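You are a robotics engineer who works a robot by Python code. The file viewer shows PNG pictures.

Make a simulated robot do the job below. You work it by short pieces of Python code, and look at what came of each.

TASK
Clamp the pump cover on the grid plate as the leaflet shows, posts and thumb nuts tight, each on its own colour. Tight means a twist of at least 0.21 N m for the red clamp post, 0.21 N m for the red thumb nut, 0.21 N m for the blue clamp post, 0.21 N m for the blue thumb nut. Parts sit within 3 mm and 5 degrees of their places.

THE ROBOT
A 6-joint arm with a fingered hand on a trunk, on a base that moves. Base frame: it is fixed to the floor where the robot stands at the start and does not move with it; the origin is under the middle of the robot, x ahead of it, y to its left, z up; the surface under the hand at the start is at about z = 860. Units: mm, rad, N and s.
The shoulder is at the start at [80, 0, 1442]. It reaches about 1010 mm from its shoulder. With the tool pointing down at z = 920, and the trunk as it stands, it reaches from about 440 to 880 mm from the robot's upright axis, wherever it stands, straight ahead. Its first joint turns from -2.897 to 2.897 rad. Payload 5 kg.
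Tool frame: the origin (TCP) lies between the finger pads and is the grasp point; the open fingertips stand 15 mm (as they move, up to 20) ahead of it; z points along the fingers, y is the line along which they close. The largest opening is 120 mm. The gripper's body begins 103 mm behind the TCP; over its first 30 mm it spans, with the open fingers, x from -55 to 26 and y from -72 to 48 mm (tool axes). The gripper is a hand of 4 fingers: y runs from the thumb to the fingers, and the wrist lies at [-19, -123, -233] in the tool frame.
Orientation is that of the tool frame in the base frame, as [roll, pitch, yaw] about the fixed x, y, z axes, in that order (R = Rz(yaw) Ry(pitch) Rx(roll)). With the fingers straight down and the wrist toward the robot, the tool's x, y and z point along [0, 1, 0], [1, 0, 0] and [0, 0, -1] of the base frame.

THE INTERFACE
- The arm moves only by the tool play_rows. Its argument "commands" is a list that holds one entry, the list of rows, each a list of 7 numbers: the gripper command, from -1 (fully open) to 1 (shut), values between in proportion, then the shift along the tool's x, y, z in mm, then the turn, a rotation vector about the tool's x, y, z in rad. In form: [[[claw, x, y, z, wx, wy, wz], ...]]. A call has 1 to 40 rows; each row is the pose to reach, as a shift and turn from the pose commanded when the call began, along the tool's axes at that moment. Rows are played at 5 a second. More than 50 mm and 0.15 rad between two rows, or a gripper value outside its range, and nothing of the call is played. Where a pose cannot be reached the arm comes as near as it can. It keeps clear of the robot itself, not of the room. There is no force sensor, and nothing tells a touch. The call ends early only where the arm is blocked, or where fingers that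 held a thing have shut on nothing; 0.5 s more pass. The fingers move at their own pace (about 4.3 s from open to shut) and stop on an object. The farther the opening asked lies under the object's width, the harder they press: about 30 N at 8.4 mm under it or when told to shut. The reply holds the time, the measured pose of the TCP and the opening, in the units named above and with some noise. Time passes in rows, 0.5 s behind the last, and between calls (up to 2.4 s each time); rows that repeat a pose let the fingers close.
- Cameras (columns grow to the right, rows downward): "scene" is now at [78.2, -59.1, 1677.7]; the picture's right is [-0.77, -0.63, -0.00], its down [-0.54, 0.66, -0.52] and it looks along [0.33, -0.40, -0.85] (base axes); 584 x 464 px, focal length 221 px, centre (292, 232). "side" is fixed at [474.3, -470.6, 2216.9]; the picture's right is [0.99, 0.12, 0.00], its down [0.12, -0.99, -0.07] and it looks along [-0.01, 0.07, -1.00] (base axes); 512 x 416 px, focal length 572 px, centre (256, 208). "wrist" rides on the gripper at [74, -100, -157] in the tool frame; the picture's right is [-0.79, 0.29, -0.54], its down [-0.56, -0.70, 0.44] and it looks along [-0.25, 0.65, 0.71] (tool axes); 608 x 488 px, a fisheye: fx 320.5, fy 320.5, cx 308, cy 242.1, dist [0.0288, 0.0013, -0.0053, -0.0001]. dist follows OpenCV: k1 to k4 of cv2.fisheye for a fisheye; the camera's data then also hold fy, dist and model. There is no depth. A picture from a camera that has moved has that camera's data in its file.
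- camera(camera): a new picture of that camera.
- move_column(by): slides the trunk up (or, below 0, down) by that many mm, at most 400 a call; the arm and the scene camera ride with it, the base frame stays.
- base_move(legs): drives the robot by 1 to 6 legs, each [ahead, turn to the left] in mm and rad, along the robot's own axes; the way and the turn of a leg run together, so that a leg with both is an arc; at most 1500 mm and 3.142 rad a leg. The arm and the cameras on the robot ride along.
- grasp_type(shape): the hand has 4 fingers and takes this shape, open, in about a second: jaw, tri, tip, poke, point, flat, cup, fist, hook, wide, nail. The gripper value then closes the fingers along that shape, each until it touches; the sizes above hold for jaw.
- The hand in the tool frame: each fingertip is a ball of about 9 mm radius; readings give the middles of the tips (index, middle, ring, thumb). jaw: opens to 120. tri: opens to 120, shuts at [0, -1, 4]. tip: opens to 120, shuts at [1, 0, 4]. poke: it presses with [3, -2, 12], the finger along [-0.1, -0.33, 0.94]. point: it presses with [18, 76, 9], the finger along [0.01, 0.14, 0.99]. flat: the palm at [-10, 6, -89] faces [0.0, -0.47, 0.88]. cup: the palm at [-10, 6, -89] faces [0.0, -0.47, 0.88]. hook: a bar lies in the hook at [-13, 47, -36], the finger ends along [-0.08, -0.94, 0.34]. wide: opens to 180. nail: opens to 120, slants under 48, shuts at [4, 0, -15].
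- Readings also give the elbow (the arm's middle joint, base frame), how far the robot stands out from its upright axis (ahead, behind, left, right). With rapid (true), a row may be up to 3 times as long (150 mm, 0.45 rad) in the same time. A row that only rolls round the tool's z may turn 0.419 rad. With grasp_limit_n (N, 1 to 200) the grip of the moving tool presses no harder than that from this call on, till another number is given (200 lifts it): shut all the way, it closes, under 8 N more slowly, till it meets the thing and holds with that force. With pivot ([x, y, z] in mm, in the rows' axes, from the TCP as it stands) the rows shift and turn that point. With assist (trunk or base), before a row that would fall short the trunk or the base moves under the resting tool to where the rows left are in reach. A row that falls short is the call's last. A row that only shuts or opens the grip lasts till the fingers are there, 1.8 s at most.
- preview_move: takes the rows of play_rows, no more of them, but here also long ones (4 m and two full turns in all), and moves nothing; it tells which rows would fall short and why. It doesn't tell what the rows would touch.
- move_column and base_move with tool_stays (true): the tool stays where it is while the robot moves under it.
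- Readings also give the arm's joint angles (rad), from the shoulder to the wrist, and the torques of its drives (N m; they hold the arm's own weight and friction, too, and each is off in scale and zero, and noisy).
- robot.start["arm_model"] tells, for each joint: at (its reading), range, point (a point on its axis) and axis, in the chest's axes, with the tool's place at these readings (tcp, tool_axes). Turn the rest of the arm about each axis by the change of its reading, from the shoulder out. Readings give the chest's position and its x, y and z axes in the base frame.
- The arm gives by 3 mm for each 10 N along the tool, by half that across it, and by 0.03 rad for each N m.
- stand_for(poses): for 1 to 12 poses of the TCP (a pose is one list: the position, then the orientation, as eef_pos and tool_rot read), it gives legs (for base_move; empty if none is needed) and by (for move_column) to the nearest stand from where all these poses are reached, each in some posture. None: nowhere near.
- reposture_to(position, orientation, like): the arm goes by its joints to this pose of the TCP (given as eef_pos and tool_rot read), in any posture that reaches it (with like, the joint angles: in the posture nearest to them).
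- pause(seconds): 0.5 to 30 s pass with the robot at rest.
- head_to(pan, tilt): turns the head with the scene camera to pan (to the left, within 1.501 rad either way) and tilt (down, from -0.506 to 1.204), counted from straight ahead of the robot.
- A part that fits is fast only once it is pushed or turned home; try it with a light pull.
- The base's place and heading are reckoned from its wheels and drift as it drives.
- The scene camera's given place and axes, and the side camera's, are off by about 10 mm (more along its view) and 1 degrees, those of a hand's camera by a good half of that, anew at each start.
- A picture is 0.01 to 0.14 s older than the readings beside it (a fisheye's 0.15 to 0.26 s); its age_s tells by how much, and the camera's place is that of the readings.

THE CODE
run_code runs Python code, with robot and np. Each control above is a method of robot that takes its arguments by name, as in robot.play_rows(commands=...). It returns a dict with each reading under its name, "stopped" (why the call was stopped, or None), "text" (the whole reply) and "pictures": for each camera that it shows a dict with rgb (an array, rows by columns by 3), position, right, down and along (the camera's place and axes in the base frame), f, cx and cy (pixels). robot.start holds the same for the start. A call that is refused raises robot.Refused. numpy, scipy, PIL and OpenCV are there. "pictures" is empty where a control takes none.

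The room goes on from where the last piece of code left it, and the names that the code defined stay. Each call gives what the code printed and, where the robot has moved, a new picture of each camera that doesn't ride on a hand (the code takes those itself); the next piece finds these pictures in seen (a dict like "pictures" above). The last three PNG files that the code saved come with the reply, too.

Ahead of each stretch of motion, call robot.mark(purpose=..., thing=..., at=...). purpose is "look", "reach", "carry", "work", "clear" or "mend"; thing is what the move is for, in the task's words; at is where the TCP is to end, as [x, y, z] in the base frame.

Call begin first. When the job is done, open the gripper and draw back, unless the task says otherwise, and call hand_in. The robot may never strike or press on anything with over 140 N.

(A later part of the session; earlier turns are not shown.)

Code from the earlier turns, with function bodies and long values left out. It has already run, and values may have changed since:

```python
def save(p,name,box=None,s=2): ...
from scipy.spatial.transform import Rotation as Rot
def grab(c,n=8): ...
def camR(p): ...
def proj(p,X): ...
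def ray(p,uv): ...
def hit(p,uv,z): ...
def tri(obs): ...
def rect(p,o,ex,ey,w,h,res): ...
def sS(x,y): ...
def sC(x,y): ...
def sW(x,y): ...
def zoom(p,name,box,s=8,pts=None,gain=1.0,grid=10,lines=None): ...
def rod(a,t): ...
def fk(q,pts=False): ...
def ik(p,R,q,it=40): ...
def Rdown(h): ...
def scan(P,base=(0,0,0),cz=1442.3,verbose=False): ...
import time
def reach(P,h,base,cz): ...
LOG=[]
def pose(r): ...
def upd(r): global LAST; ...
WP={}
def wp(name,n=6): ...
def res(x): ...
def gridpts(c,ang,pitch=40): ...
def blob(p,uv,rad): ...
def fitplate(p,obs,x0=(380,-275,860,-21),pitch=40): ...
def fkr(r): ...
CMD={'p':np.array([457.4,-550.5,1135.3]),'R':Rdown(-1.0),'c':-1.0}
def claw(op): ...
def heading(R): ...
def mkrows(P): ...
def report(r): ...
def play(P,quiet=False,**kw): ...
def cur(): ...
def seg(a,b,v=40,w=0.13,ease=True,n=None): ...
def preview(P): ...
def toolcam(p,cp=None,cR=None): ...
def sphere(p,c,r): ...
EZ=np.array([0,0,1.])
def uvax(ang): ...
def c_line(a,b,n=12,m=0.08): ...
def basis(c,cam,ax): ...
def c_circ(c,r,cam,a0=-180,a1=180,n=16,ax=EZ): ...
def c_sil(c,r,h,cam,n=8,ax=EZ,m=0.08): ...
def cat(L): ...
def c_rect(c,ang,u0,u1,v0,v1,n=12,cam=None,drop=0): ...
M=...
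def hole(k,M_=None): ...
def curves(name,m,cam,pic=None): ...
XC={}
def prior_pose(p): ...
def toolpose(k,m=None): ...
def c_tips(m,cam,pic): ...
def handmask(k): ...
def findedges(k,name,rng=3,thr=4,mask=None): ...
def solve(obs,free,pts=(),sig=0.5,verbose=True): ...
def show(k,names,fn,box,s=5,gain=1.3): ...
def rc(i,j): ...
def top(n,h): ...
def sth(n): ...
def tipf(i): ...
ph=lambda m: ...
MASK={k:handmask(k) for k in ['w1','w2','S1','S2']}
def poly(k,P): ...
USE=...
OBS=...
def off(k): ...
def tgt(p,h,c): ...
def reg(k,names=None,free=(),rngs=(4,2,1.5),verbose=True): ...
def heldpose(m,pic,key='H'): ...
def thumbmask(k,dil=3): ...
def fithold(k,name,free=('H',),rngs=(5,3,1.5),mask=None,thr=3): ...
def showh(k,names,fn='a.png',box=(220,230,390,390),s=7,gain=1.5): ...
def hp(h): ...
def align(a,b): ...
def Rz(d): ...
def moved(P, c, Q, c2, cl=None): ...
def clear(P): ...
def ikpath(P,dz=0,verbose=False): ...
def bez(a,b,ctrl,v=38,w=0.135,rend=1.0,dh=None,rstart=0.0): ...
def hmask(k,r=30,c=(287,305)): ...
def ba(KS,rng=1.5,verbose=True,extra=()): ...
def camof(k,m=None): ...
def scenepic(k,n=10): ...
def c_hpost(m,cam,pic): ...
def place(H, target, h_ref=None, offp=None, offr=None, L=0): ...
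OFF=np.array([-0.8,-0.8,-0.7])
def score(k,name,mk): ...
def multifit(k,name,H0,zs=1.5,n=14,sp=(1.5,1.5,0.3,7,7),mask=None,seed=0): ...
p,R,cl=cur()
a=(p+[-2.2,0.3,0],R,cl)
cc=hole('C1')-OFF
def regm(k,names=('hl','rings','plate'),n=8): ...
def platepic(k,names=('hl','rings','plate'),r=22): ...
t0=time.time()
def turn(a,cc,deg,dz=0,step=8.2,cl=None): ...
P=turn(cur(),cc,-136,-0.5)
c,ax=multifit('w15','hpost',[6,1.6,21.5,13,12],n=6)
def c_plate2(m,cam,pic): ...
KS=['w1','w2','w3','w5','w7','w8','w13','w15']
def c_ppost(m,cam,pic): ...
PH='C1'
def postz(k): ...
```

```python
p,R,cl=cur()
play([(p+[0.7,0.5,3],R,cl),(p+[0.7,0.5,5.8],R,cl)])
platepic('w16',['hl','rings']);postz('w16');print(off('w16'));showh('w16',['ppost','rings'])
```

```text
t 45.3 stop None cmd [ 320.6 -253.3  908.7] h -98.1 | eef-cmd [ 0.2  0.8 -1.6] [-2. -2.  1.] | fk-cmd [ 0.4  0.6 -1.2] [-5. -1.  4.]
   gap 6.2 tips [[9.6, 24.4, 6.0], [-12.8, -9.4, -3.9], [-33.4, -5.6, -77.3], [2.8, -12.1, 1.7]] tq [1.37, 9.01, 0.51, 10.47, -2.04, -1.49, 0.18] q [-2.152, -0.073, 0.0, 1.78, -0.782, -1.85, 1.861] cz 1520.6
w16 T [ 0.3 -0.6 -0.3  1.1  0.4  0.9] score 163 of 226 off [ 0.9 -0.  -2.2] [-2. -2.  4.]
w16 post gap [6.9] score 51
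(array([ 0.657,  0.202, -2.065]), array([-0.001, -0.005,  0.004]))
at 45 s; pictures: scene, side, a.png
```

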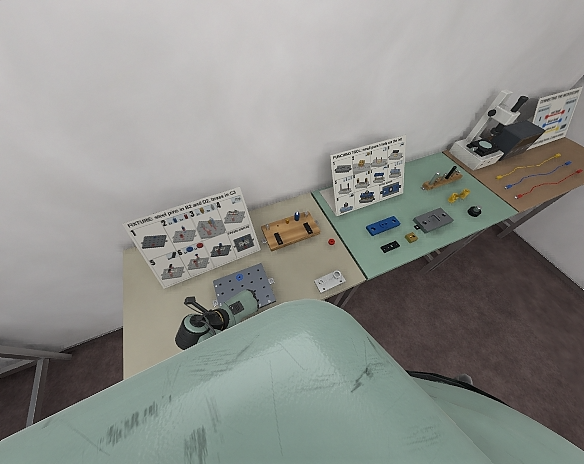

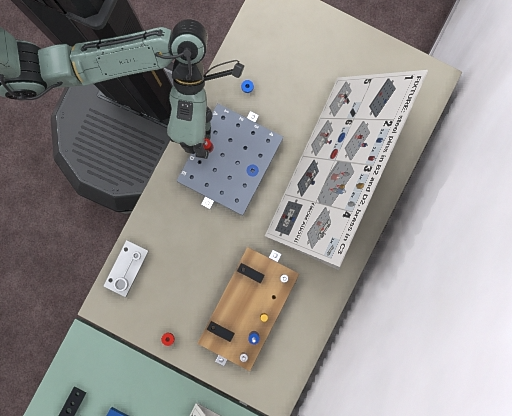

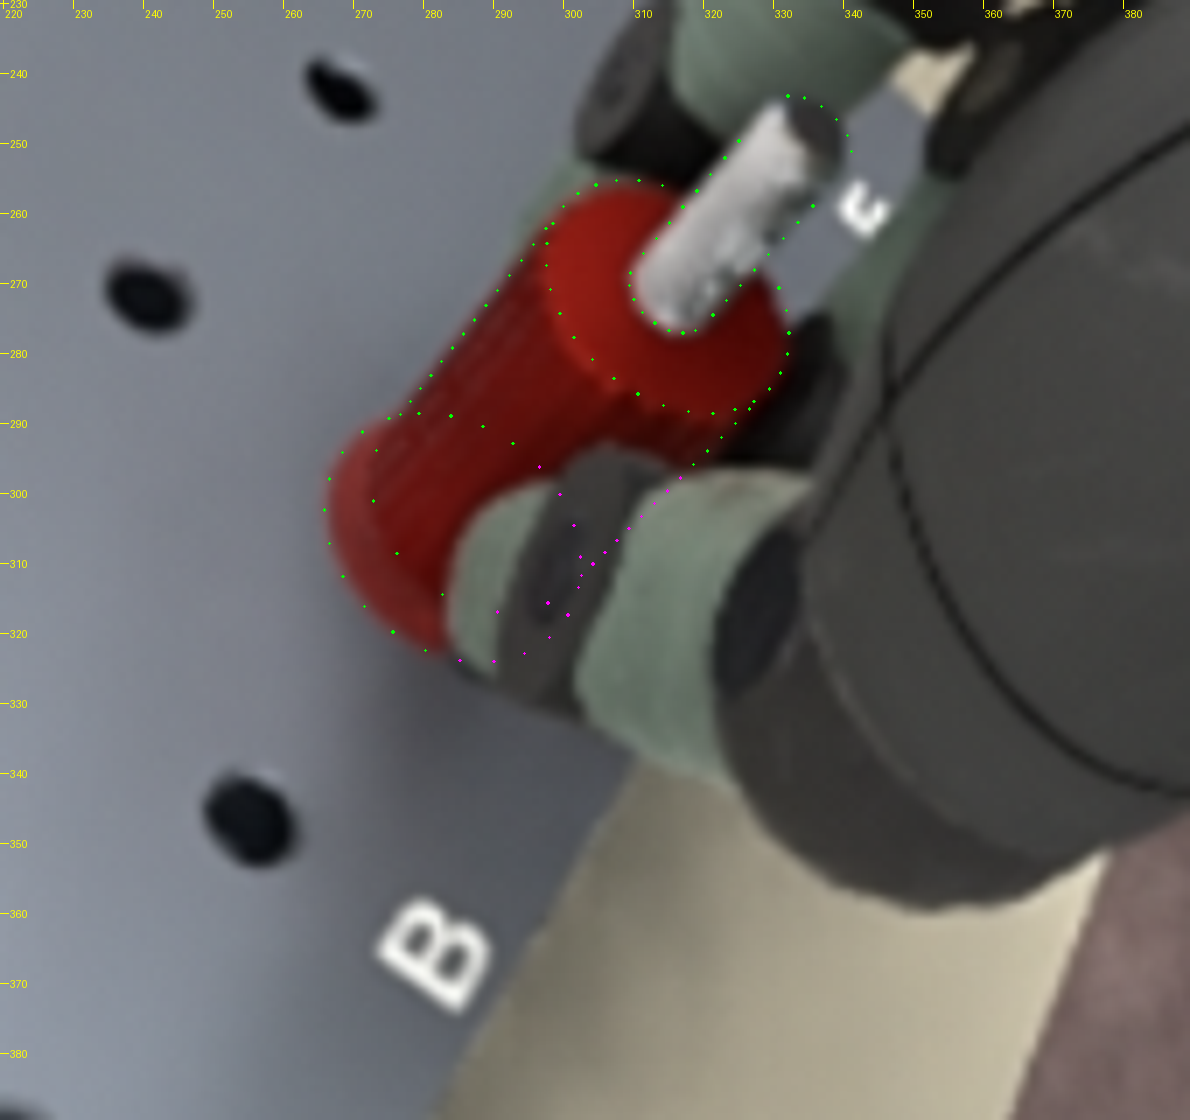

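```python
for k in ['w9','w12']: regm(k,['hl','rings'])
OFF=np.array([0.,-0.3,-1.1]);ROFF=np.array([0.000,0.001,0.004])
gz=6.7+24+4.5
p,R,cl=cur();op=claw(34)
a=(p+R@np.array([-1.2,0,0])-[0,0,1],R,claw(40))
b=tgt(hole('C1')+[0,0,gz],-88,claw(40))
def roll(a,deg,step,dz=0,cl=None):
    n=int(np.ceil(abs(deg)/step))+1;w=np.ones(n);w[0]=w[-1]=0.5;s=np.cumsum(w)/w.sum()
    return [(a[0]+[0,0,dz*x],a[1]@Rz(-deg*x),a[2] if cl is None else cl) for x in s]
P=[a,a,a]+seg(a,b,n=3,ease=False)+roll(b,173,14,cl=op)
print(ikpath(P))
robot.mark(purpose='work',thing='red clamp post',at=(hole('C1')+[0,0,gz]).round(1).tolist())
try: play(P)
except robot.Refused as e: print('refused',e)
platepic('w17',['hl','rings']);postz('w17');print(off('w17'));showh('w17',['ppost','rings'])
t,R=toolpose('w17');print(R.T@(hole('C1')+[0,0,30]-t))
```

```text
w9 T [ 0.1 -1.2  0.7  1.4  2.   0.3] score 88 of 114 off [-0.2 -1.2 -0.9] [1. 5. 4.]
w12 T [-0.4 -0.9  0.1 -0.4  0.3 -0.2] score 96 of 118 off [-0.5 -0.1 -1.6] [1. 4. 3.]
[0.15, 0.15, 0.15, 0.17, 0.18, 0.19, 0.26, 0.41, 0.57, 0.53, 0.5, 0.5, 0.51, 0.55, 0.59, 0.5, 0.36, 0.24, 0.12, 0.07]
t 49.9 stop None cmd [ 328.3 -260.5  914.4] h 84.8 | eef-cmd [ 0.7  1.3 -0.9] [ 6. -4.  5.] | fk-cmd [-0.2 -0.2 -2. ] [ 5. -1.  5.]
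   gap 35.0 tips [[11.2, 25.6, 5.1], [-11.2, 26.0, 4.3], [-33.4, -8.1, -64.9], [0.1, -27.8, 2.6]] tq [1.22, 14.57, 0.46, 9.1, 1.13, -0.55, 0.24] q [-1.408, 0.119, 0.0, 1.639, 0.651, -1.943, -1.759] cz 1519.4
w17 T [ 0.4 -1.4 -0.7 -0.6  2.  -6.4] score 103 of 131 off [ 0.6 -1.1 -1.8] [ 5.  0. -1.]
w17 post gap [5.01] score 49
(array([ 0.499, -1.03 , -1.763]), array([ 0.003, -0.   , -0.001]))
[0.569 0.669 4.538]
at 50 s; pictures: scene, side, a.png
```

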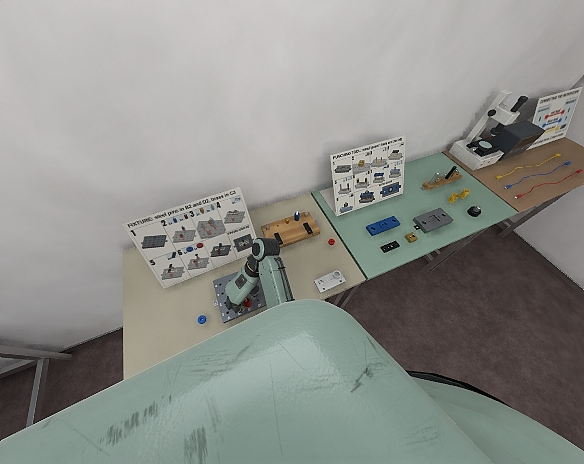

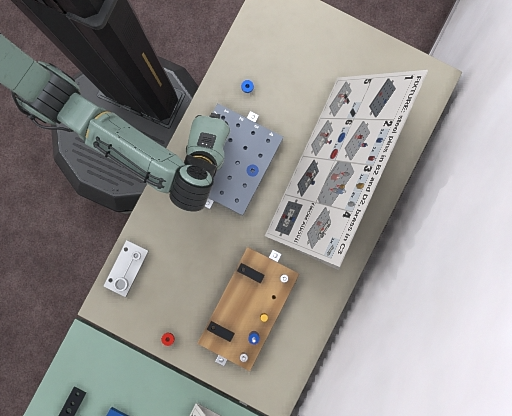

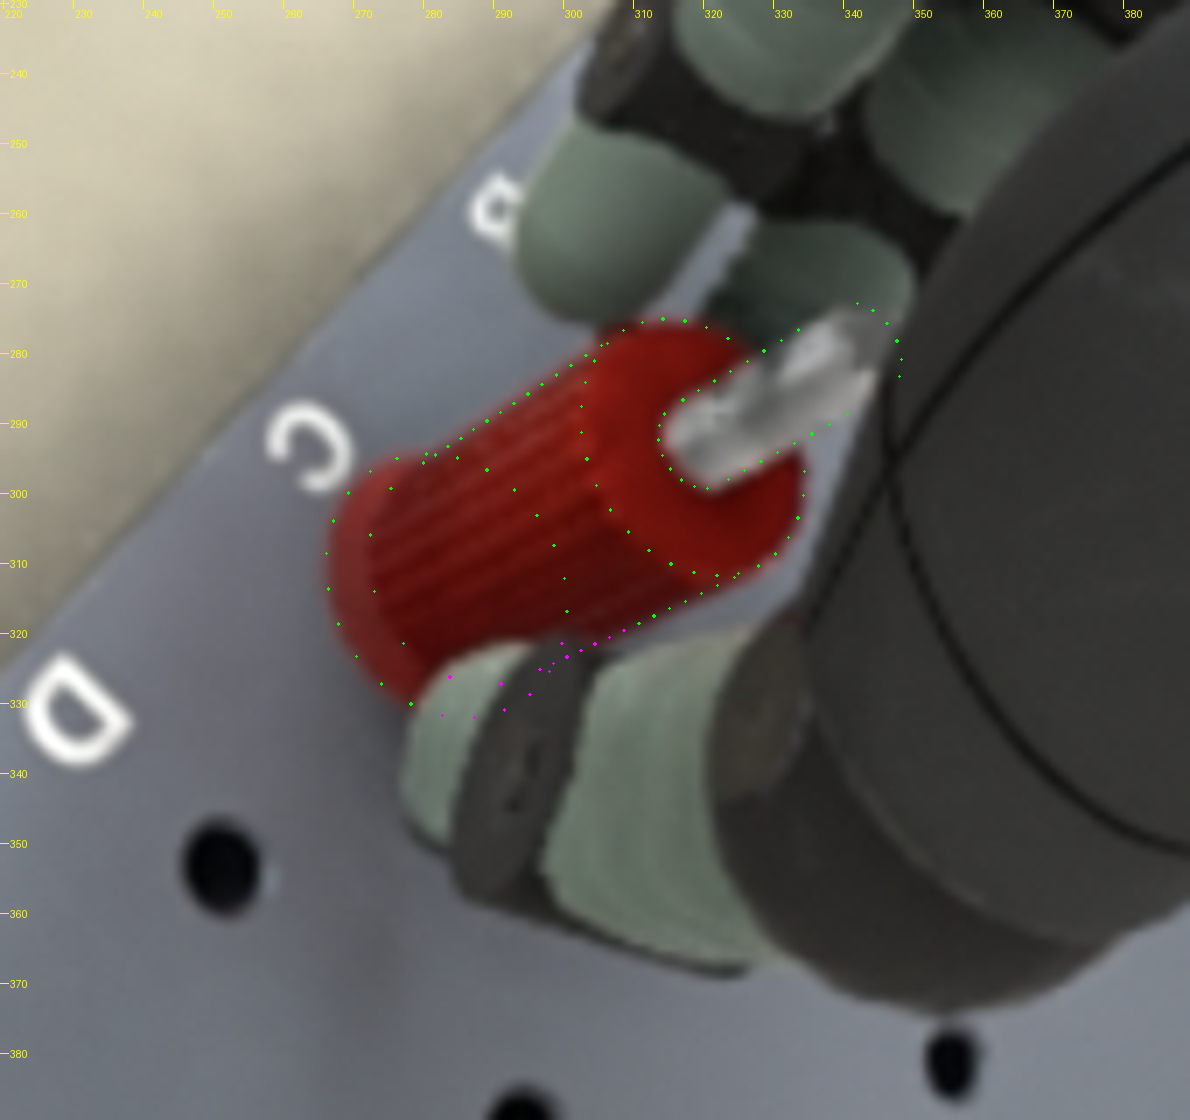

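```python
p,R,cl=cur()
play([(p,R,1.0)],grasp_limit_n=8)
platepic('w18',['hl','rings']);postz('w18');showh('w18',['ppost','rings'],'a.png')
play(roll(cur(),-183,11,dz=-1))
platepic('w19',['hl','rings']);postz('w19');showh('w19',['ppost','rings'],'b.png')
```

```text
t 51.6 stop None cmd [ 328.3 -260.5  914.4] h 84.8 | eef-cmd [ 0.5  1.2 -1. ] [ 1. -0.  1.] | fk-cmd [-0.3 -0.3 -1.9] [5. 0. 3.]
   gap 17.3 tips [[11.2, 15.6, 3.3], [-10.1, 16.8, 5.3], [-32.9, -7.4, -71.8], [0.0, -19.7, 3.9]] tq [0.86, 14.47, 0.71, 9.42, 1.31, -0.48, 0.24] q [-1.408, 0.119, 0.0, 1.639, 0.651, -1.943, -1.756] cz 1519.4
w18 T [-0.4 -0.1 -0.7 -0.2  1.8  0.9] score 111 of 133 off [-0.2 -0.1 -2. ] [3. 2. 3.]
w18 post gap [5.88] score 40
t 55.6 stop None cmd [ 328.3 -260.5  913.4] h -98.2 | eef-cmd [ 0.8  1.2 -0.3] [-1. -1.  1.] | fk-cmd [ 0.8  0.2 -1. ] [-0. -1.  1.]
   gap 16.1 tips [[11.3, 15.4, 5.3], [-11.6, 15.6, 3.7], [-33.2, -4.7, -77.3], [-1.2, -19.9, 4.6]] tq [2.18, 11.72, 0.66, 9.48, -1.52, -0.17, 0.3] q [-2.028, -0.002, 0.0, 1.784, -0.658, -1.918, 1.686] cz 1519.4
w19 T [ 1.6  2.1 -1.2  0.9  2.7  8.3] score 69 of 122 off [ 2.5  2.1 -1.8] [1. 1. 9.]
w19 post gap [0.48] score 46
at 56 s; pictures: scene, side, a.png, b.png
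```

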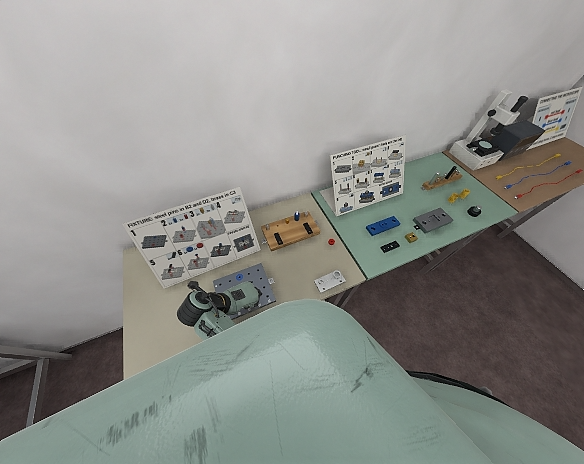

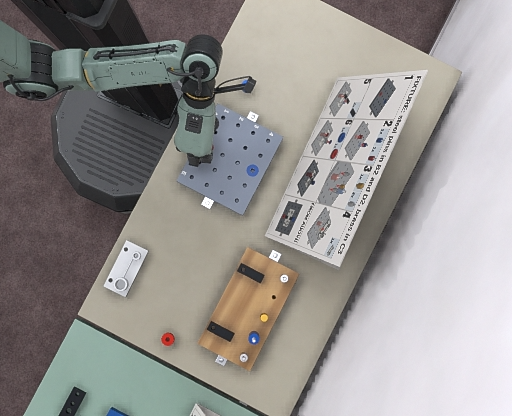

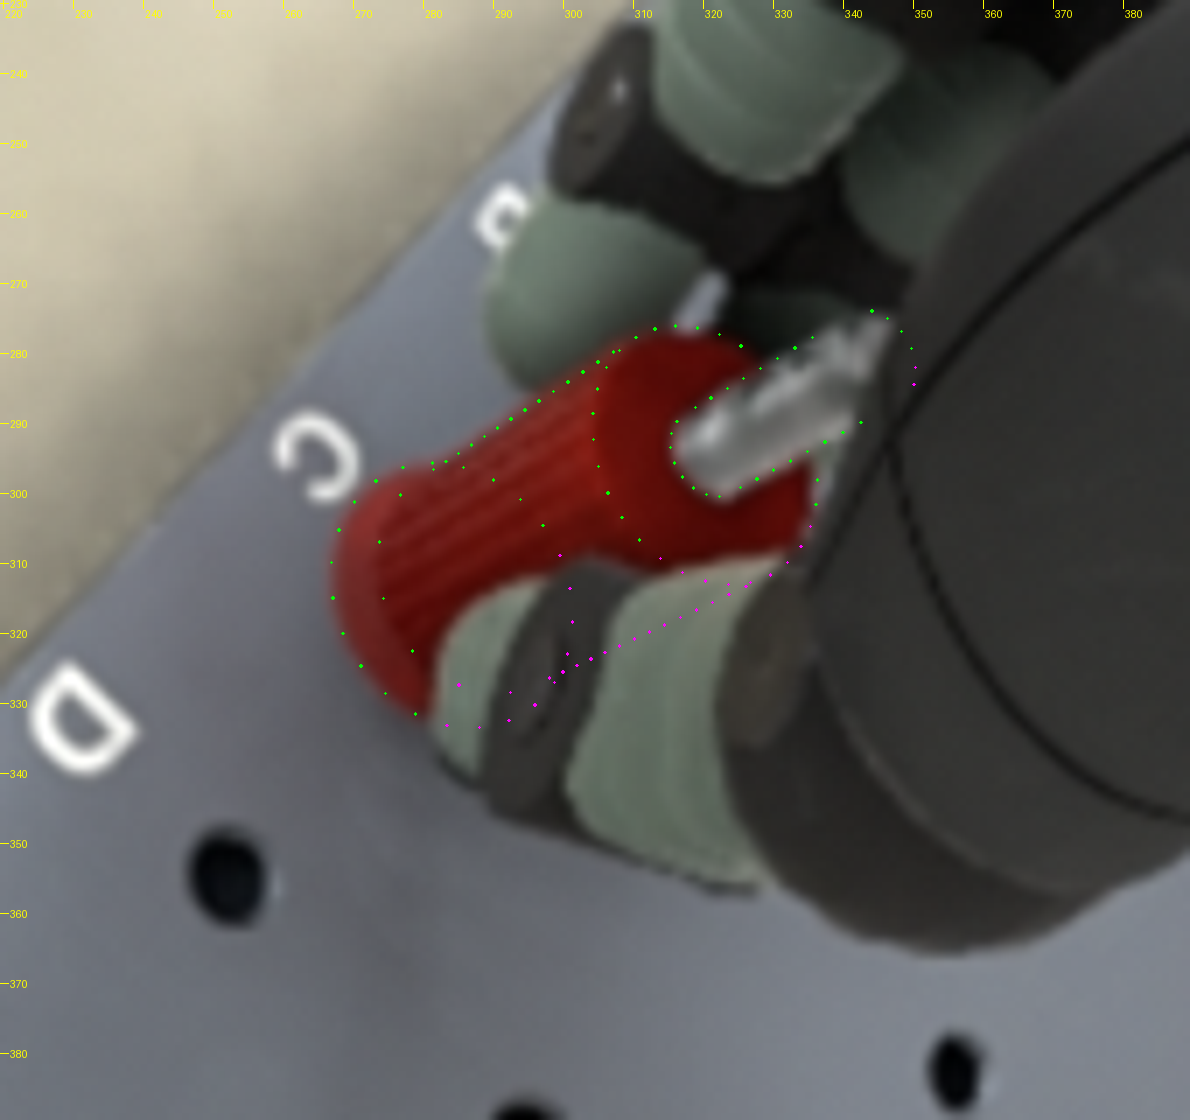

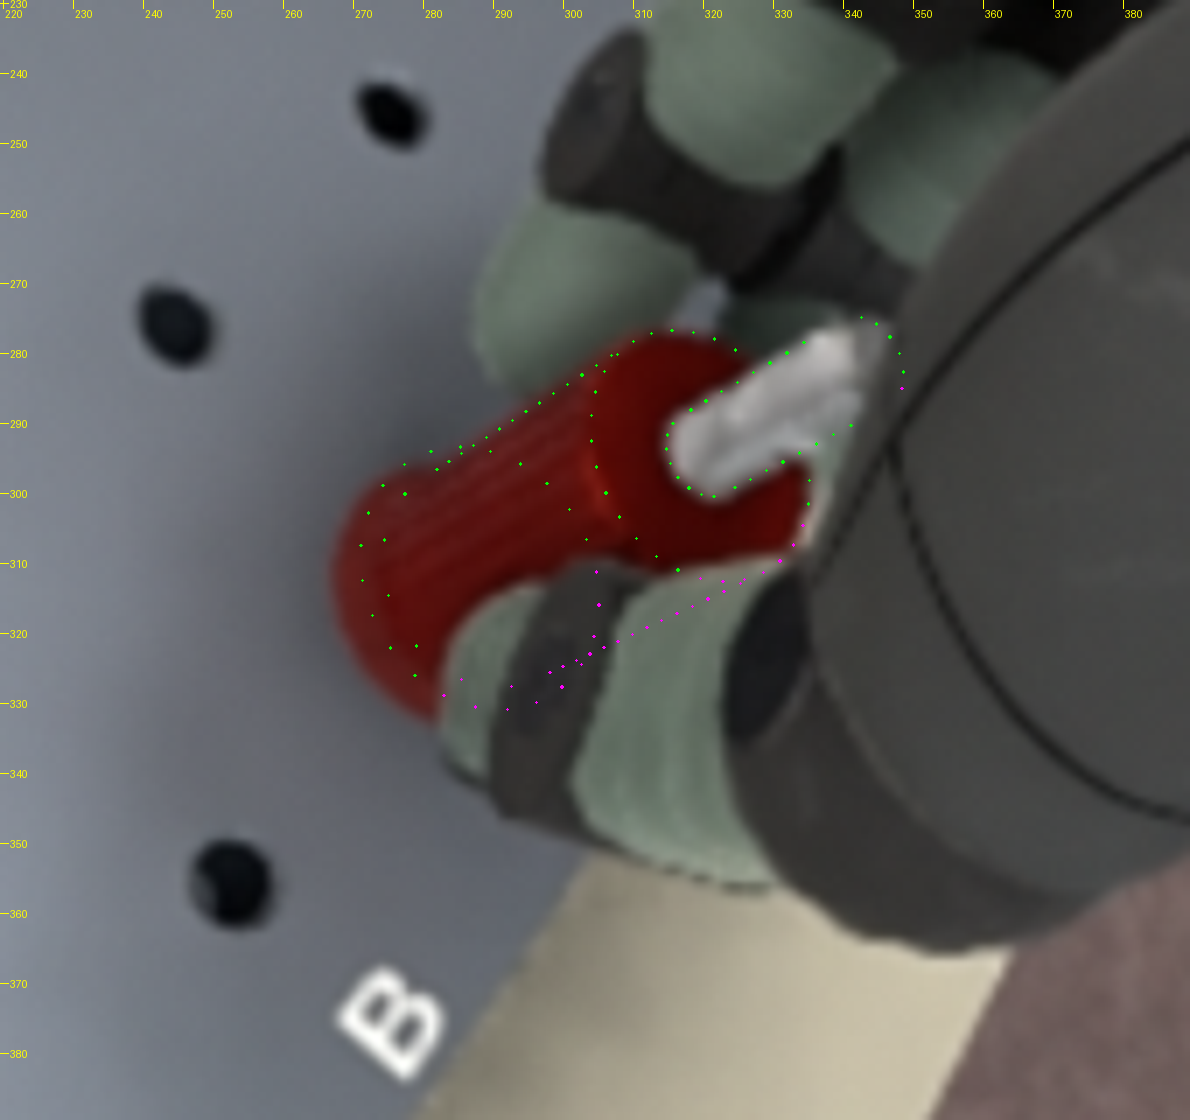

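```python
TS=np.array([.8,.8,.8,2.5,2.5,15.])
def regm(k,names=('hl','rings'),quiet=False):
    names=list(names);USE[k]=names;out=[];cand=[]
    for yw in (-45,-30,-15,0,15,30,45):
        for dx in (-2.4,-1.2,0,1.2,2.4):
            for dy in (-2.4,-1.2,0,1.2,2.4):
                M['T'+k]=np.array([dx,dy,0,0,0,yw],float);cand.append((sum(score(k,nm,MASK[k]) for nm in names)-0.1*(dx*dx+dy*dy),dx,dy,yw))
    cand.sort(reverse=True)
    for s,dx,dy,yw in cand[:3]:
        M['T'+k]=np.array([dx,dy,0,0,0,yw],float)
        for rng in (2.5,1.5,1.5): solve([findedges(k,nm,rng) for nm in names],['T'+k],verbose=False)
        out.append((sum(score(k,nm,MASK[k]) for nm in names),M['T'+k].copy()))
    out.sort(key=lambda x:-x[0]);M['T'+k]=out[0][1];OBS[k]=[findedges(k,nm,1.5) for nm in names]
    if not quiet: print(k,'T',M['T'+k].round(1),'score',round(out[0][0]),'of',sum(len(o['idx']) for o in OBS[k]),'off',off(k)[0].round(1),(off(k)[1]*1000).round(0))
def platepic(k,names=('hl','rings'),r=22):
    wp(k);hmask(k,r);regm(k,names)
for k in ['w13','w15','w16','w17','w18','w19']: regm(k);postz(k)
showh('w19',['ppost','rings','hl'],'b.png')
```

```text
w13 T [ 0.1 -0.2  0.3  0.8 -0.3 -2.4] score 92 of 109 off [-2.5 -0.7  2.3] [-3.  1.  2.]
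w13 post gap [7.23] score 52
w15 T [-0.7  0.1  0.4  2.3 -0.5  1.5] score 170 of 228 off [1.5 0.7 3. ] [-5. -8.  6.]
w15 post gap [6.55] score 49
w16 T [ 0.3 -0.6 -0.3  1.6  0.1  1.2] score 163 of 226 off [ 0.9 -0.  -2.1] [-1. -2.  4.]
w16 post gap [6.89] score 52
w17 T [ 0.6 -1.2 -0.7 -2.   2.3 -9.1] score 105 of 131 off [ 0.8 -0.9 -1.8] [ 3.  1. -4.]
w17 post gap [5.02] score 50
w18 T [-0.4 -0.2 -0.6 -0.   2.5  1.6] score 112 of 133 off [-0.2 -0.1 -1.9] [3. 2. 4.]
w18 post gap [5.82] score 40
w19 T [-0.2 -0.8  0.   0.3  0.5 45.7] score 154 of 226 off [ 0.7 -0.8 -0.6] [ 0. -2. 46.]
w19 post gap [5.82] score 41
at 56 s; pictures: b.png
```

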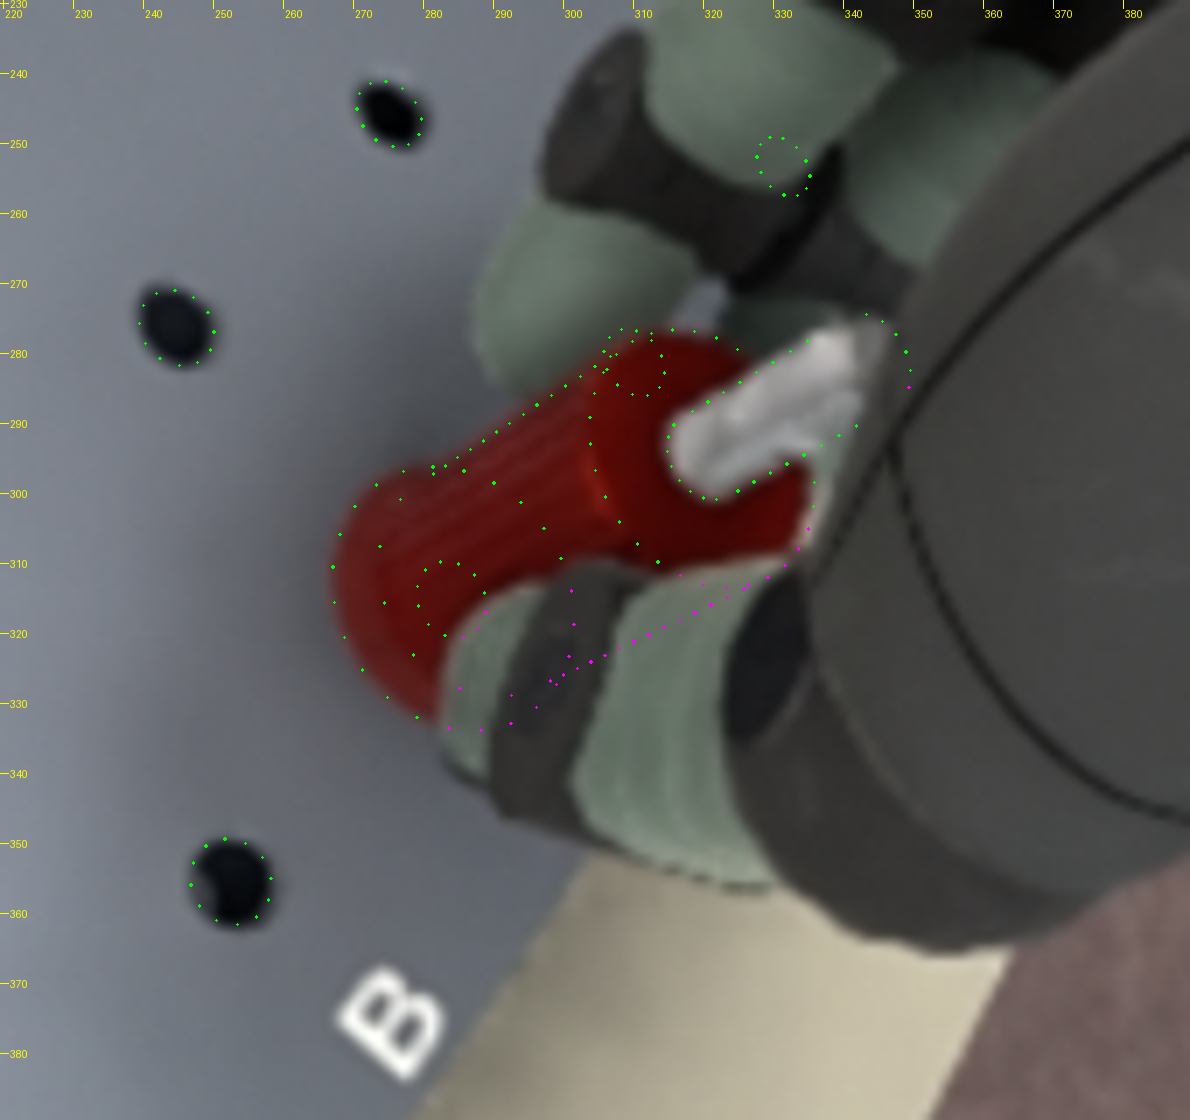

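```python
N=[19]
def nk(): N[0]+=1;return 'w%d'%N[0]
def twist(k):
    R=WP[k]['pp'][1];return Rot.from_matrix(R@WP[k]['r']['cmd']['R'].T).as_rotvec()[2]*1000
def stroke(back,fwd,dz,op=30,f=8,step=12,zb=0,meas=postz):
    p,R,cl=cur();a=(p,R,claw(op))
    P=[a]+roll(a,back,17,dz=zb);b=(P[-1][0],P[-1][1],1.0)
    P+=[b]+roll(b,-fwd,step,dz=dz);P.append(P[-1])
    assert min(ikpath(P))>0.02 and len(P)<=40
    play(P,grasp_limit_n=f)
    k=nk();platepic(k);z=meas(k);print('   yaw lag mrad %.1f'%twist(k));return k,z
for i in range(3):
    k,z=stroke(183,183,-0.85)
    if twist(k)>7: break
showh(k,['ppost','rings'],'b.png')
```

```text
t 65.1 stop None cmd [ 328.3 -260.5  912.5] h -98.2 | eef-cmd [ 0.  -0.5 -0.2] [ 1. -3. -1.] | fk-cmd [ 0.6 -0.4 -1.2] [ 1. -2. -1.]
   gap 14.6 tips [[11.3, 15.4, 5.3], [-10.2, 15.2, 4.6], [-33.1, -5.1, -78.2], [-1.0, -20.8, 3.5]] tq [0.59, 9.67, 0.74, 9.01, -0.84, -0.76, 0.07] q [-2.026, -0.003, 0.0, 1.782, -0.656, -1.915, 1.689] cz 1519.5
w20 T [ 0.1 -1.  -0.2  1.7  0.5  4.3] score 157 of 222 off [ 0.6 -1.4 -0.8] [ 3. -3.  3.]
w20 post gap [5.45] score 41
   yaw lag mrad -0.9
t 74.4 stop None cmd [ 328.3 -260.5  911.7] h -98.2 | eef-cmd [ 0.6  1.3 -0.2] [-6. -1. -2.] | fk-cmd [ 1.5  0.3 -0.4] [-7. -0. -3.]
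   gap 13.2 tips [[10.9, 15.1, 5.2], [-11.3, 17.2, 5.4], [-33.1, -5.1, -78.2], [-1.1, -20.6, 4.0]] tq [1.99, 11.59, 1.02, 9.96, -1.82, -0.41, 0.18] q [-2.032, 0.0, 0.0, 1.775, -0.663, -1.918, 1.695] cz 1519.8
w21 T [-0.4 -1.   0.2  2.  -1.2 45.5] score 157 of 226 off [ 1.  -0.4 -0.1] [-4. -3. 42.]
w21 post gap [4.38] score 37
   yaw lag mrad -3.0
t 83.9 stop None cmd [ 328.3 -260.5  910.8] h -98.2 | eef-cmd [ 0.4 -0.5 -0.3] [-6. -3. -4.] | fk-cmd [ 1.4  0.  -0.4] [-6. -3. -2.]
   gap 16.2 tips [[12.2, 14.8, 4.6], [-12.1, 16.3, 4.9], [-33.1, -5.1, -78.2], [-1.5, -21.8, 2.2]] tq [2.03, 10.48, 0.54, 9.31, -1.68, -0.64, 0.17] q [-2.03, -0.002, 0.0, 1.775, -0.661, -1.913, 1.696] cz 1519.8
w22 T [-0.9 -1.   0.1  1.8 -0.7 -0.3] score 160 of 227 off [ 0.5 -1.2 -0.1] [-4. -4. -4.]
w22 post gap [4.06] score 36
   yaw lag mrad -3.2
at 84 s; pictures: scene, side, b.png
```

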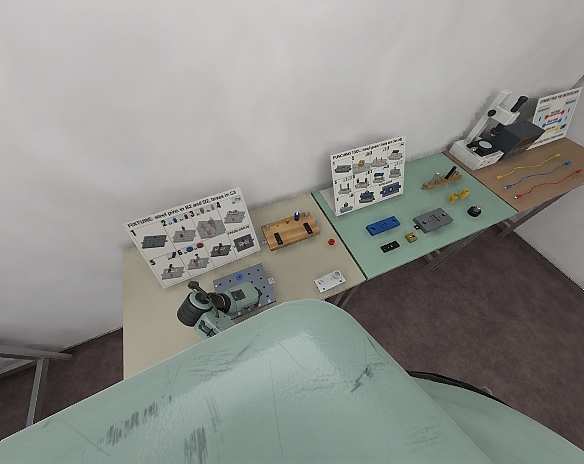

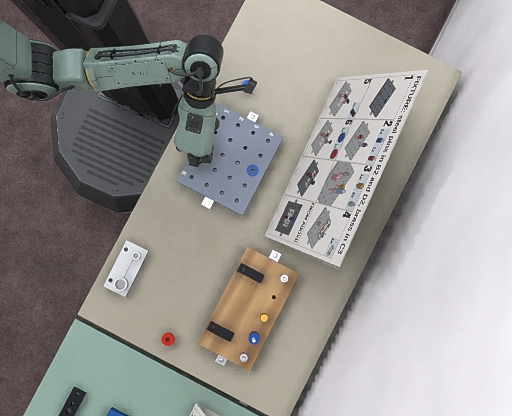

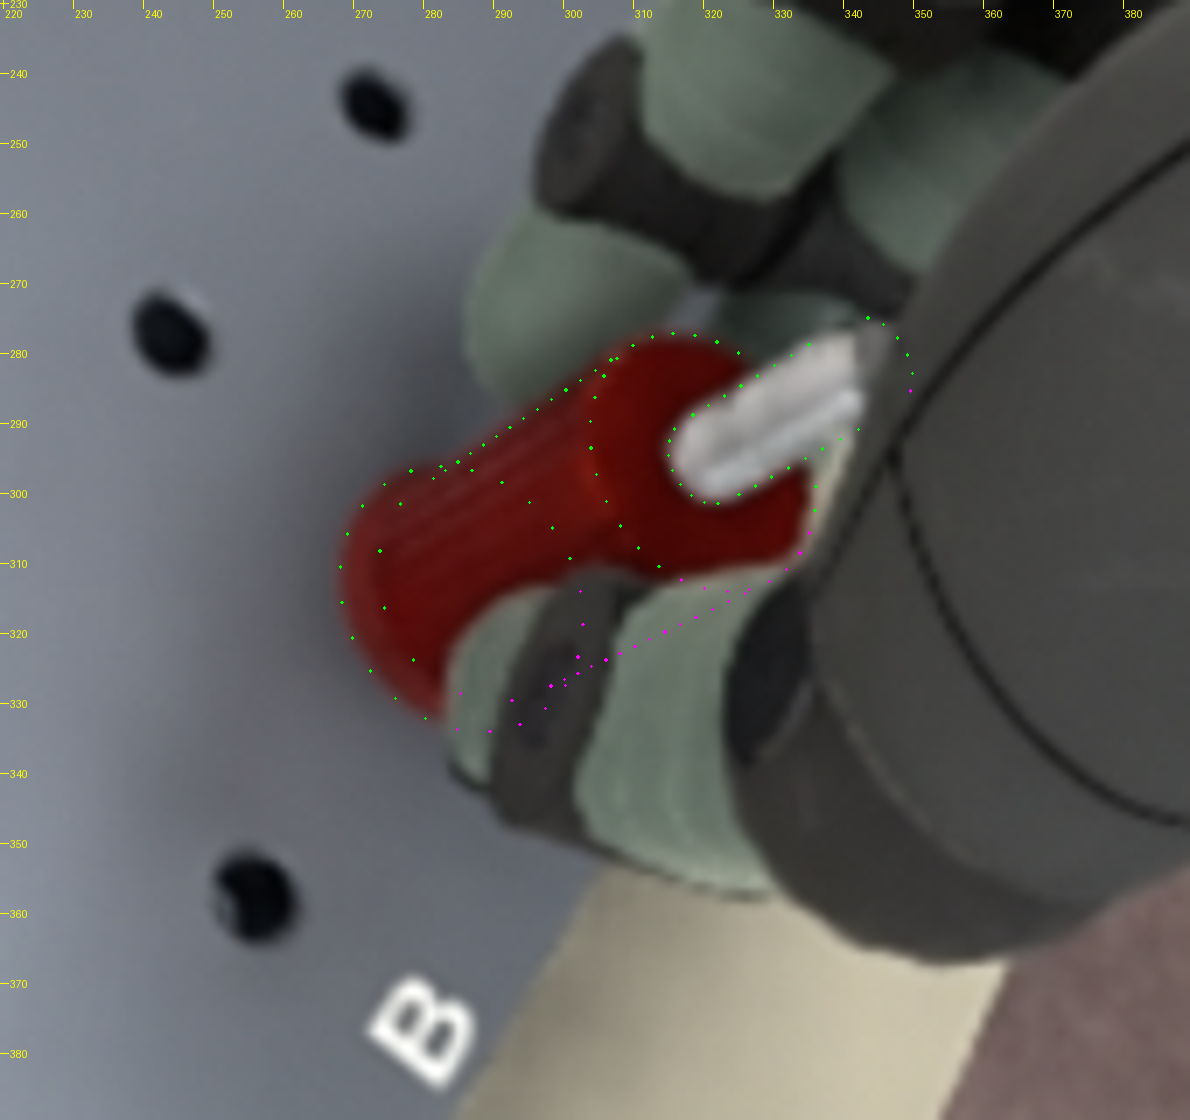

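```python
print([(k,WP[k]['age_s']) for k in ['w19','w20','w21','w22']],LAST['trunk travel left (down, up)'])
base=(-23.8,-119.5,-1.868)
for cz in (1520,1540,1558):
    print(cz,[scan(hole(h)+[0,0,z],base,cz)[1] for h,z in [('C1',31),('C4',33),('C1',64),('C4',64)]])
scan(hole('C4')+[0,0,33],base,1558,True)
show('w21',['hl','rings','pl2'],'a.png',(0,0,608,488),2)
```

```text
[('w19', 0.183), ('w20', 0.187), ('w21', 0.2), ('w22', 0.181)] [-799.0, 41.0]
1520 [[[-105, 90]], [[-125, 120]], [[-95, 80]], [[-110, 100]]]
1540 [[[-110, 95]], [[-140, 155]], [[-100, 85]], [[-120, 110]]]
1558 [[[-115, 105]], [[-175, 155]], [[-105, 90]], [[-130, 135]]]
-205 [-1.641  0.815  0.     0.374  0.13  -1.822  3.342] -0.34
-190 [-1.693  0.795  0.     0.415 -0.    -1.856  3.141] -0.14
-175 [-1.744  0.726  0.     0.553 -0.134 -1.91   2.927] 0.08
-160 [-1.791  0.643  0.     0.71  -0.27  -1.942  2.694] 0.07
-145 [-1.834  0.555  0.     0.869 -0.398 -1.937  2.451] 0.07
-130 [-1.869  0.464  0.     1.024 -0.508 -1.896  2.206] 0.11
-115 [-1.894  0.372  0.     1.17  -0.589 -1.818  1.966] 0.19
-100 [-1.905  0.281  0.     1.305 -0.636 -1.71   1.732] 0.3
-85 [-1.9    0.195  0.     1.425 -0.645 -1.577  1.497] 0.43
-70 [-1.874  0.117  0.     1.526 -0.61  -1.426  1.251] 0.58
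-55 [-1.826  0.053  0.     1.604 -0.524 -1.271  0.977] 0.74
-40 [-1.758  0.007  0.     1.656 -0.378 -1.132  0.656] 0.88
-25 [-1.675 -0.013  0.     1.679 -0.169 -1.04   0.282] 0.89
-10 [-1.589 -0.006  0.     1.671  0.073 -1.023 -0.121] 0.89
5 [-1.513  0.027  0.     1.633  0.296 -1.081 -0.504] 0.93
20 [-1.454  0.083  0.     1.568  0.464 -1.192 -0.835] 0.82
35 [-1.418  0.155  0.     1.478  0.572 -1.324 -1.116] 0.68
50 [-1.403  0.238  0.     1.367  0.63  -1.458 -1.364] 0.55
65 [-1.406  0.327  0.     1.239  0.646 -1.581 -1.595] 0.43
80 [-1.425  0.418  0.     1.097  0.624 -1.686 -1.82 ] 0.32
95 [-1.455  0.51   0.     0.946  0.569 -1.767 -2.047] 0.24
110 [-1.495  0.6    0.     0.789  0.485 -1.82  -2.276] 0.19
125 [-1.54   0.686  0.     0.629  0.378 -1.842 -2.507] 0.17
140 [-1.589  0.764  0.     0.478  0.257 -1.836 -2.731] 0.17
155 [-1.641  0.815  0.     0.374  0.13  -1.822 -2.941] 0.06
170 [-1.693  0.795  0.     0.415 -0.    -1.856 -3.142] -0.14
185 [-1.744  0.726  0.     0.553 -0.134 -1.91  -3.356] -0.35
at 84 s; pictures: a.png
```

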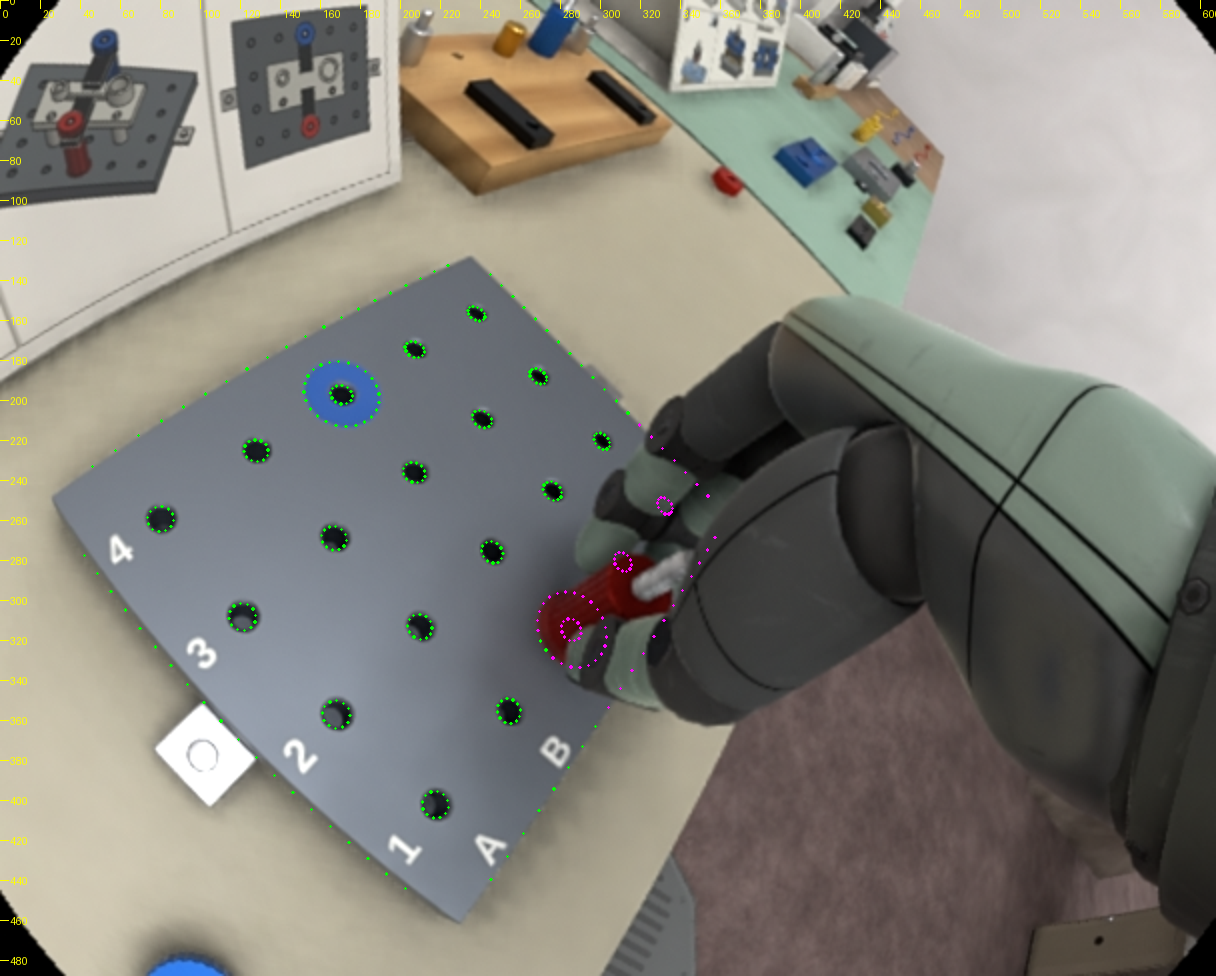

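```python
p,R,cl=cur()
play([(p,R,claw(32))])
r=upd(robot.move_column(by=36,tool_stays=True));LOG[-1]['cmd']=dict(CMD);report(r)
k=nk();platepic(k);postz(k);t,R=toolpose(k);print(t-hole('C1'),R[:,2])
```

```text
t 85.5 stop None cmd [ 328.3 -260.5  910.8] h -98.2 | eef-cmd [ 0.  -0.6 -1.6] [-4. -2. -2.] | fk-cmd [-0.8 -2.2 -0.8] [-5. -0. -2.]
   gap 31.6 tips [[10.0, 25.3, 5.5], [-10.4, 25.1, 4.6], [-32.8, -8.2, -65.5], [0.4, -27.3, 3.9]] tq [1.1, 12.08, 0.9, 10.06, -1.19, -0.22, 0.15] q [-2.028, -0.003, 0.0, 1.775, -0.661, -1.913, 1.693] cz 1519.8
t 86.6 stop None cmd [ 328.3 -260.5  910.8] h -98.2 | eef-cmd [ 0.3 -0.5 -2. ] [-7. -0. -2.] | fk-cmd [ 1.3 -2.  -0.9] [-7. -2. -3.]
   gap 31.6 tips [[10.0, 25.3, 5.5], [-10.4, 25.1, 4.6], [-32.8, -8.2, -65.5], [-0.8, -25.2, 4.2]] tq [1.09, 11.18, 0.84, 9.63, -1.22, -0.33, 0.29] q [-2.028, -0.005, 0.0, 1.669, -0.642, -1.827, 1.763] cz 1556.5
w23 T [-0.8 -0.2  0.2  2.4  0.8  1.3] score 153 of 228 off [ 0.2 -1.7 -0.8] [-4. -0. -1.]
w23 post gap [4.14] score 35
[ 0.046 -1.236 31.956] [ 0.004 -0.005 -1.   ]
at 87 s; pictures: scene, side
```

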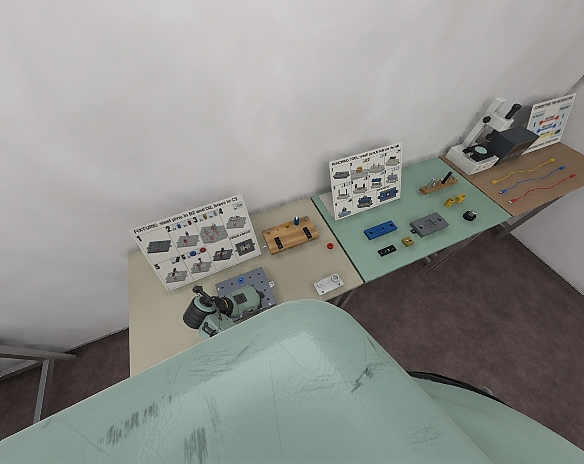

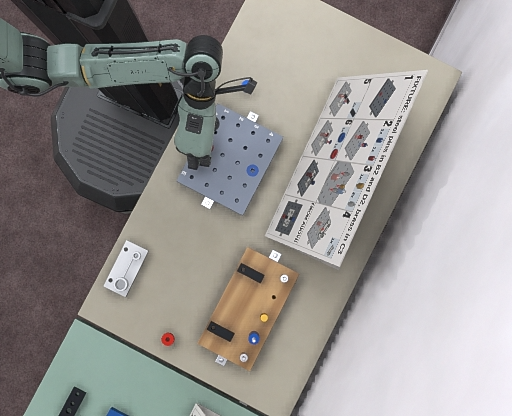

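```python
OFF=np.zeros(3);ROFF=np.zeros(3)
def sync(k=None):
    if k is None:
        p1,R1=pose(LAST);p2,R2=fkr(LAST);CMD['p']=(p1+p2)/2;CMD['R']=Rot.from_matrix([R1,R2]).mean().as_matrix()
    else: CMD['p'],CMD['R']=toolpose(k)
sync(k)
def stroke(back,fwd,dz,op=30,f=8,step=12,zb=0,meas=postz,fix=None,opened=False):
    p,R,cl=cur();a=(p,R,claw(op));P=[] if opened else [a]
    if fix is not None: a=(np.r_[fix[:2],p[2]],Rdown(heading(R)+6),a[2]);P.append(a);back-=6
    P+=roll(a,back,17,dz=zb);b=(P[-1][0],P[-1][1],1.0)
    P+=[b]+roll(b,-fwd,step,dz=dz);P.append(P[-1])
    assert min(ikpath(P))>0.015,ikpath(P)
    play(P,grasp_limit_n=f)
    k=nk();platepic(k);z=meas(k);print('   yaw lag mrad %.1f'%twist(k));return k,z
k,z=stroke(198,210,-0.73,fix=hole('C1'),opened=True)
for i in range(2):
    k,z=stroke(210,210,-0.73)
    if twist(k)>5: break
showh(k,['ppost','rings'],'b.png')
```

```text
t 95.5 stop None cmd [ 328.3 -260.8  909.3] h -110.3 | eef-cmd [-0.3 -0.6  0.5] [ 0. -4.  2.] | fk-cmd [ 0.8 -1.5  1. ] [ 1. -4.  3.]
   gap 15.1 tips [[11.1, 15.7, 4.2], [-12.6, 14.7, 4.5], [-32.5, -4.9, -77.1], [0.2, -19.0, 5.0]] tq [-0.41, 13.21, 0.5, 9.29, -0.31, -0.38, 0.15] q [-2.011, 0.056, 0.0, 1.604, -0.602, -1.93, 1.927] cz 1556.2
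w24 T [ 0.2 -0.3 -0.3  1.8 -0.2 31.5] score 144 of 217 off [ 0.8 -1.1  0.5] [ 2. -5. 34.]
w24 post gap [3.28] score 35
   yaw lag mrad 2.6
t 106.0 stop None cmd [ 328.3 -260.8  908.6] h -110.3 | eef-cmd [ 1.4 -0.9  0. ] [ 0. -3.  2.] | fk-cmd [-0.  -1.1  0.2] [ 1. -1.  1.]
   gap 15.4 tips [[12.0, 16.2, 5.2], [-11.1, 14.6, 5.0], [-33.3, -5.0, -77.8], [0.1, -21.0, 3.7]] tq [0.92, 14.32, 0.62, 10.18, -1.21, -0.57, 0.22] q [-2.011, 0.056, 0.0, 1.6, -0.6, -1.93, 1.929] cz 1556.2
w25 T [-0.5 -0.3 -0.4  1.1 -1.2  0.6] score 150 of 215 off [ 0.2 -1.   0.2] [ 2. -4.  2.]
w25 post gap [2.29] score 42
   yaw lag mrad 1.3
t 116.0 stop None cmd [ 328.3 -260.8  907.8] h -110.3 | eef-cmd [1.5 1.2 1.3] [-1. -4. -3.] | fk-cmd [0.1 0.8 0.5] [ 1. -2. -1.]
   gap 13.0 tips [[11.9, 13.0, 4.7], [-11.7, 15.2, 6.3], [-32.8, -4.9, -76.9], [-0.4, -21.0, 3.8]] tq [0.41, 11.02, 0.57, 8.46, -0.18, -1.95, 0.09] q [-2.011, 0.056, 0.0, 1.6, -0.6, -1.93, 1.932] cz 1555.9
w26 T [ 0.1 -2.1 -0.1  0.9  0.  29.4] score 151 of 217 off [ 1.2 -1.7  0.6] [ 2. -4. 28.]
w26 post gap [2.08] score 35
   yaw lag mrad -1.9
at 116 s; pictures: scene, side, b.png
```

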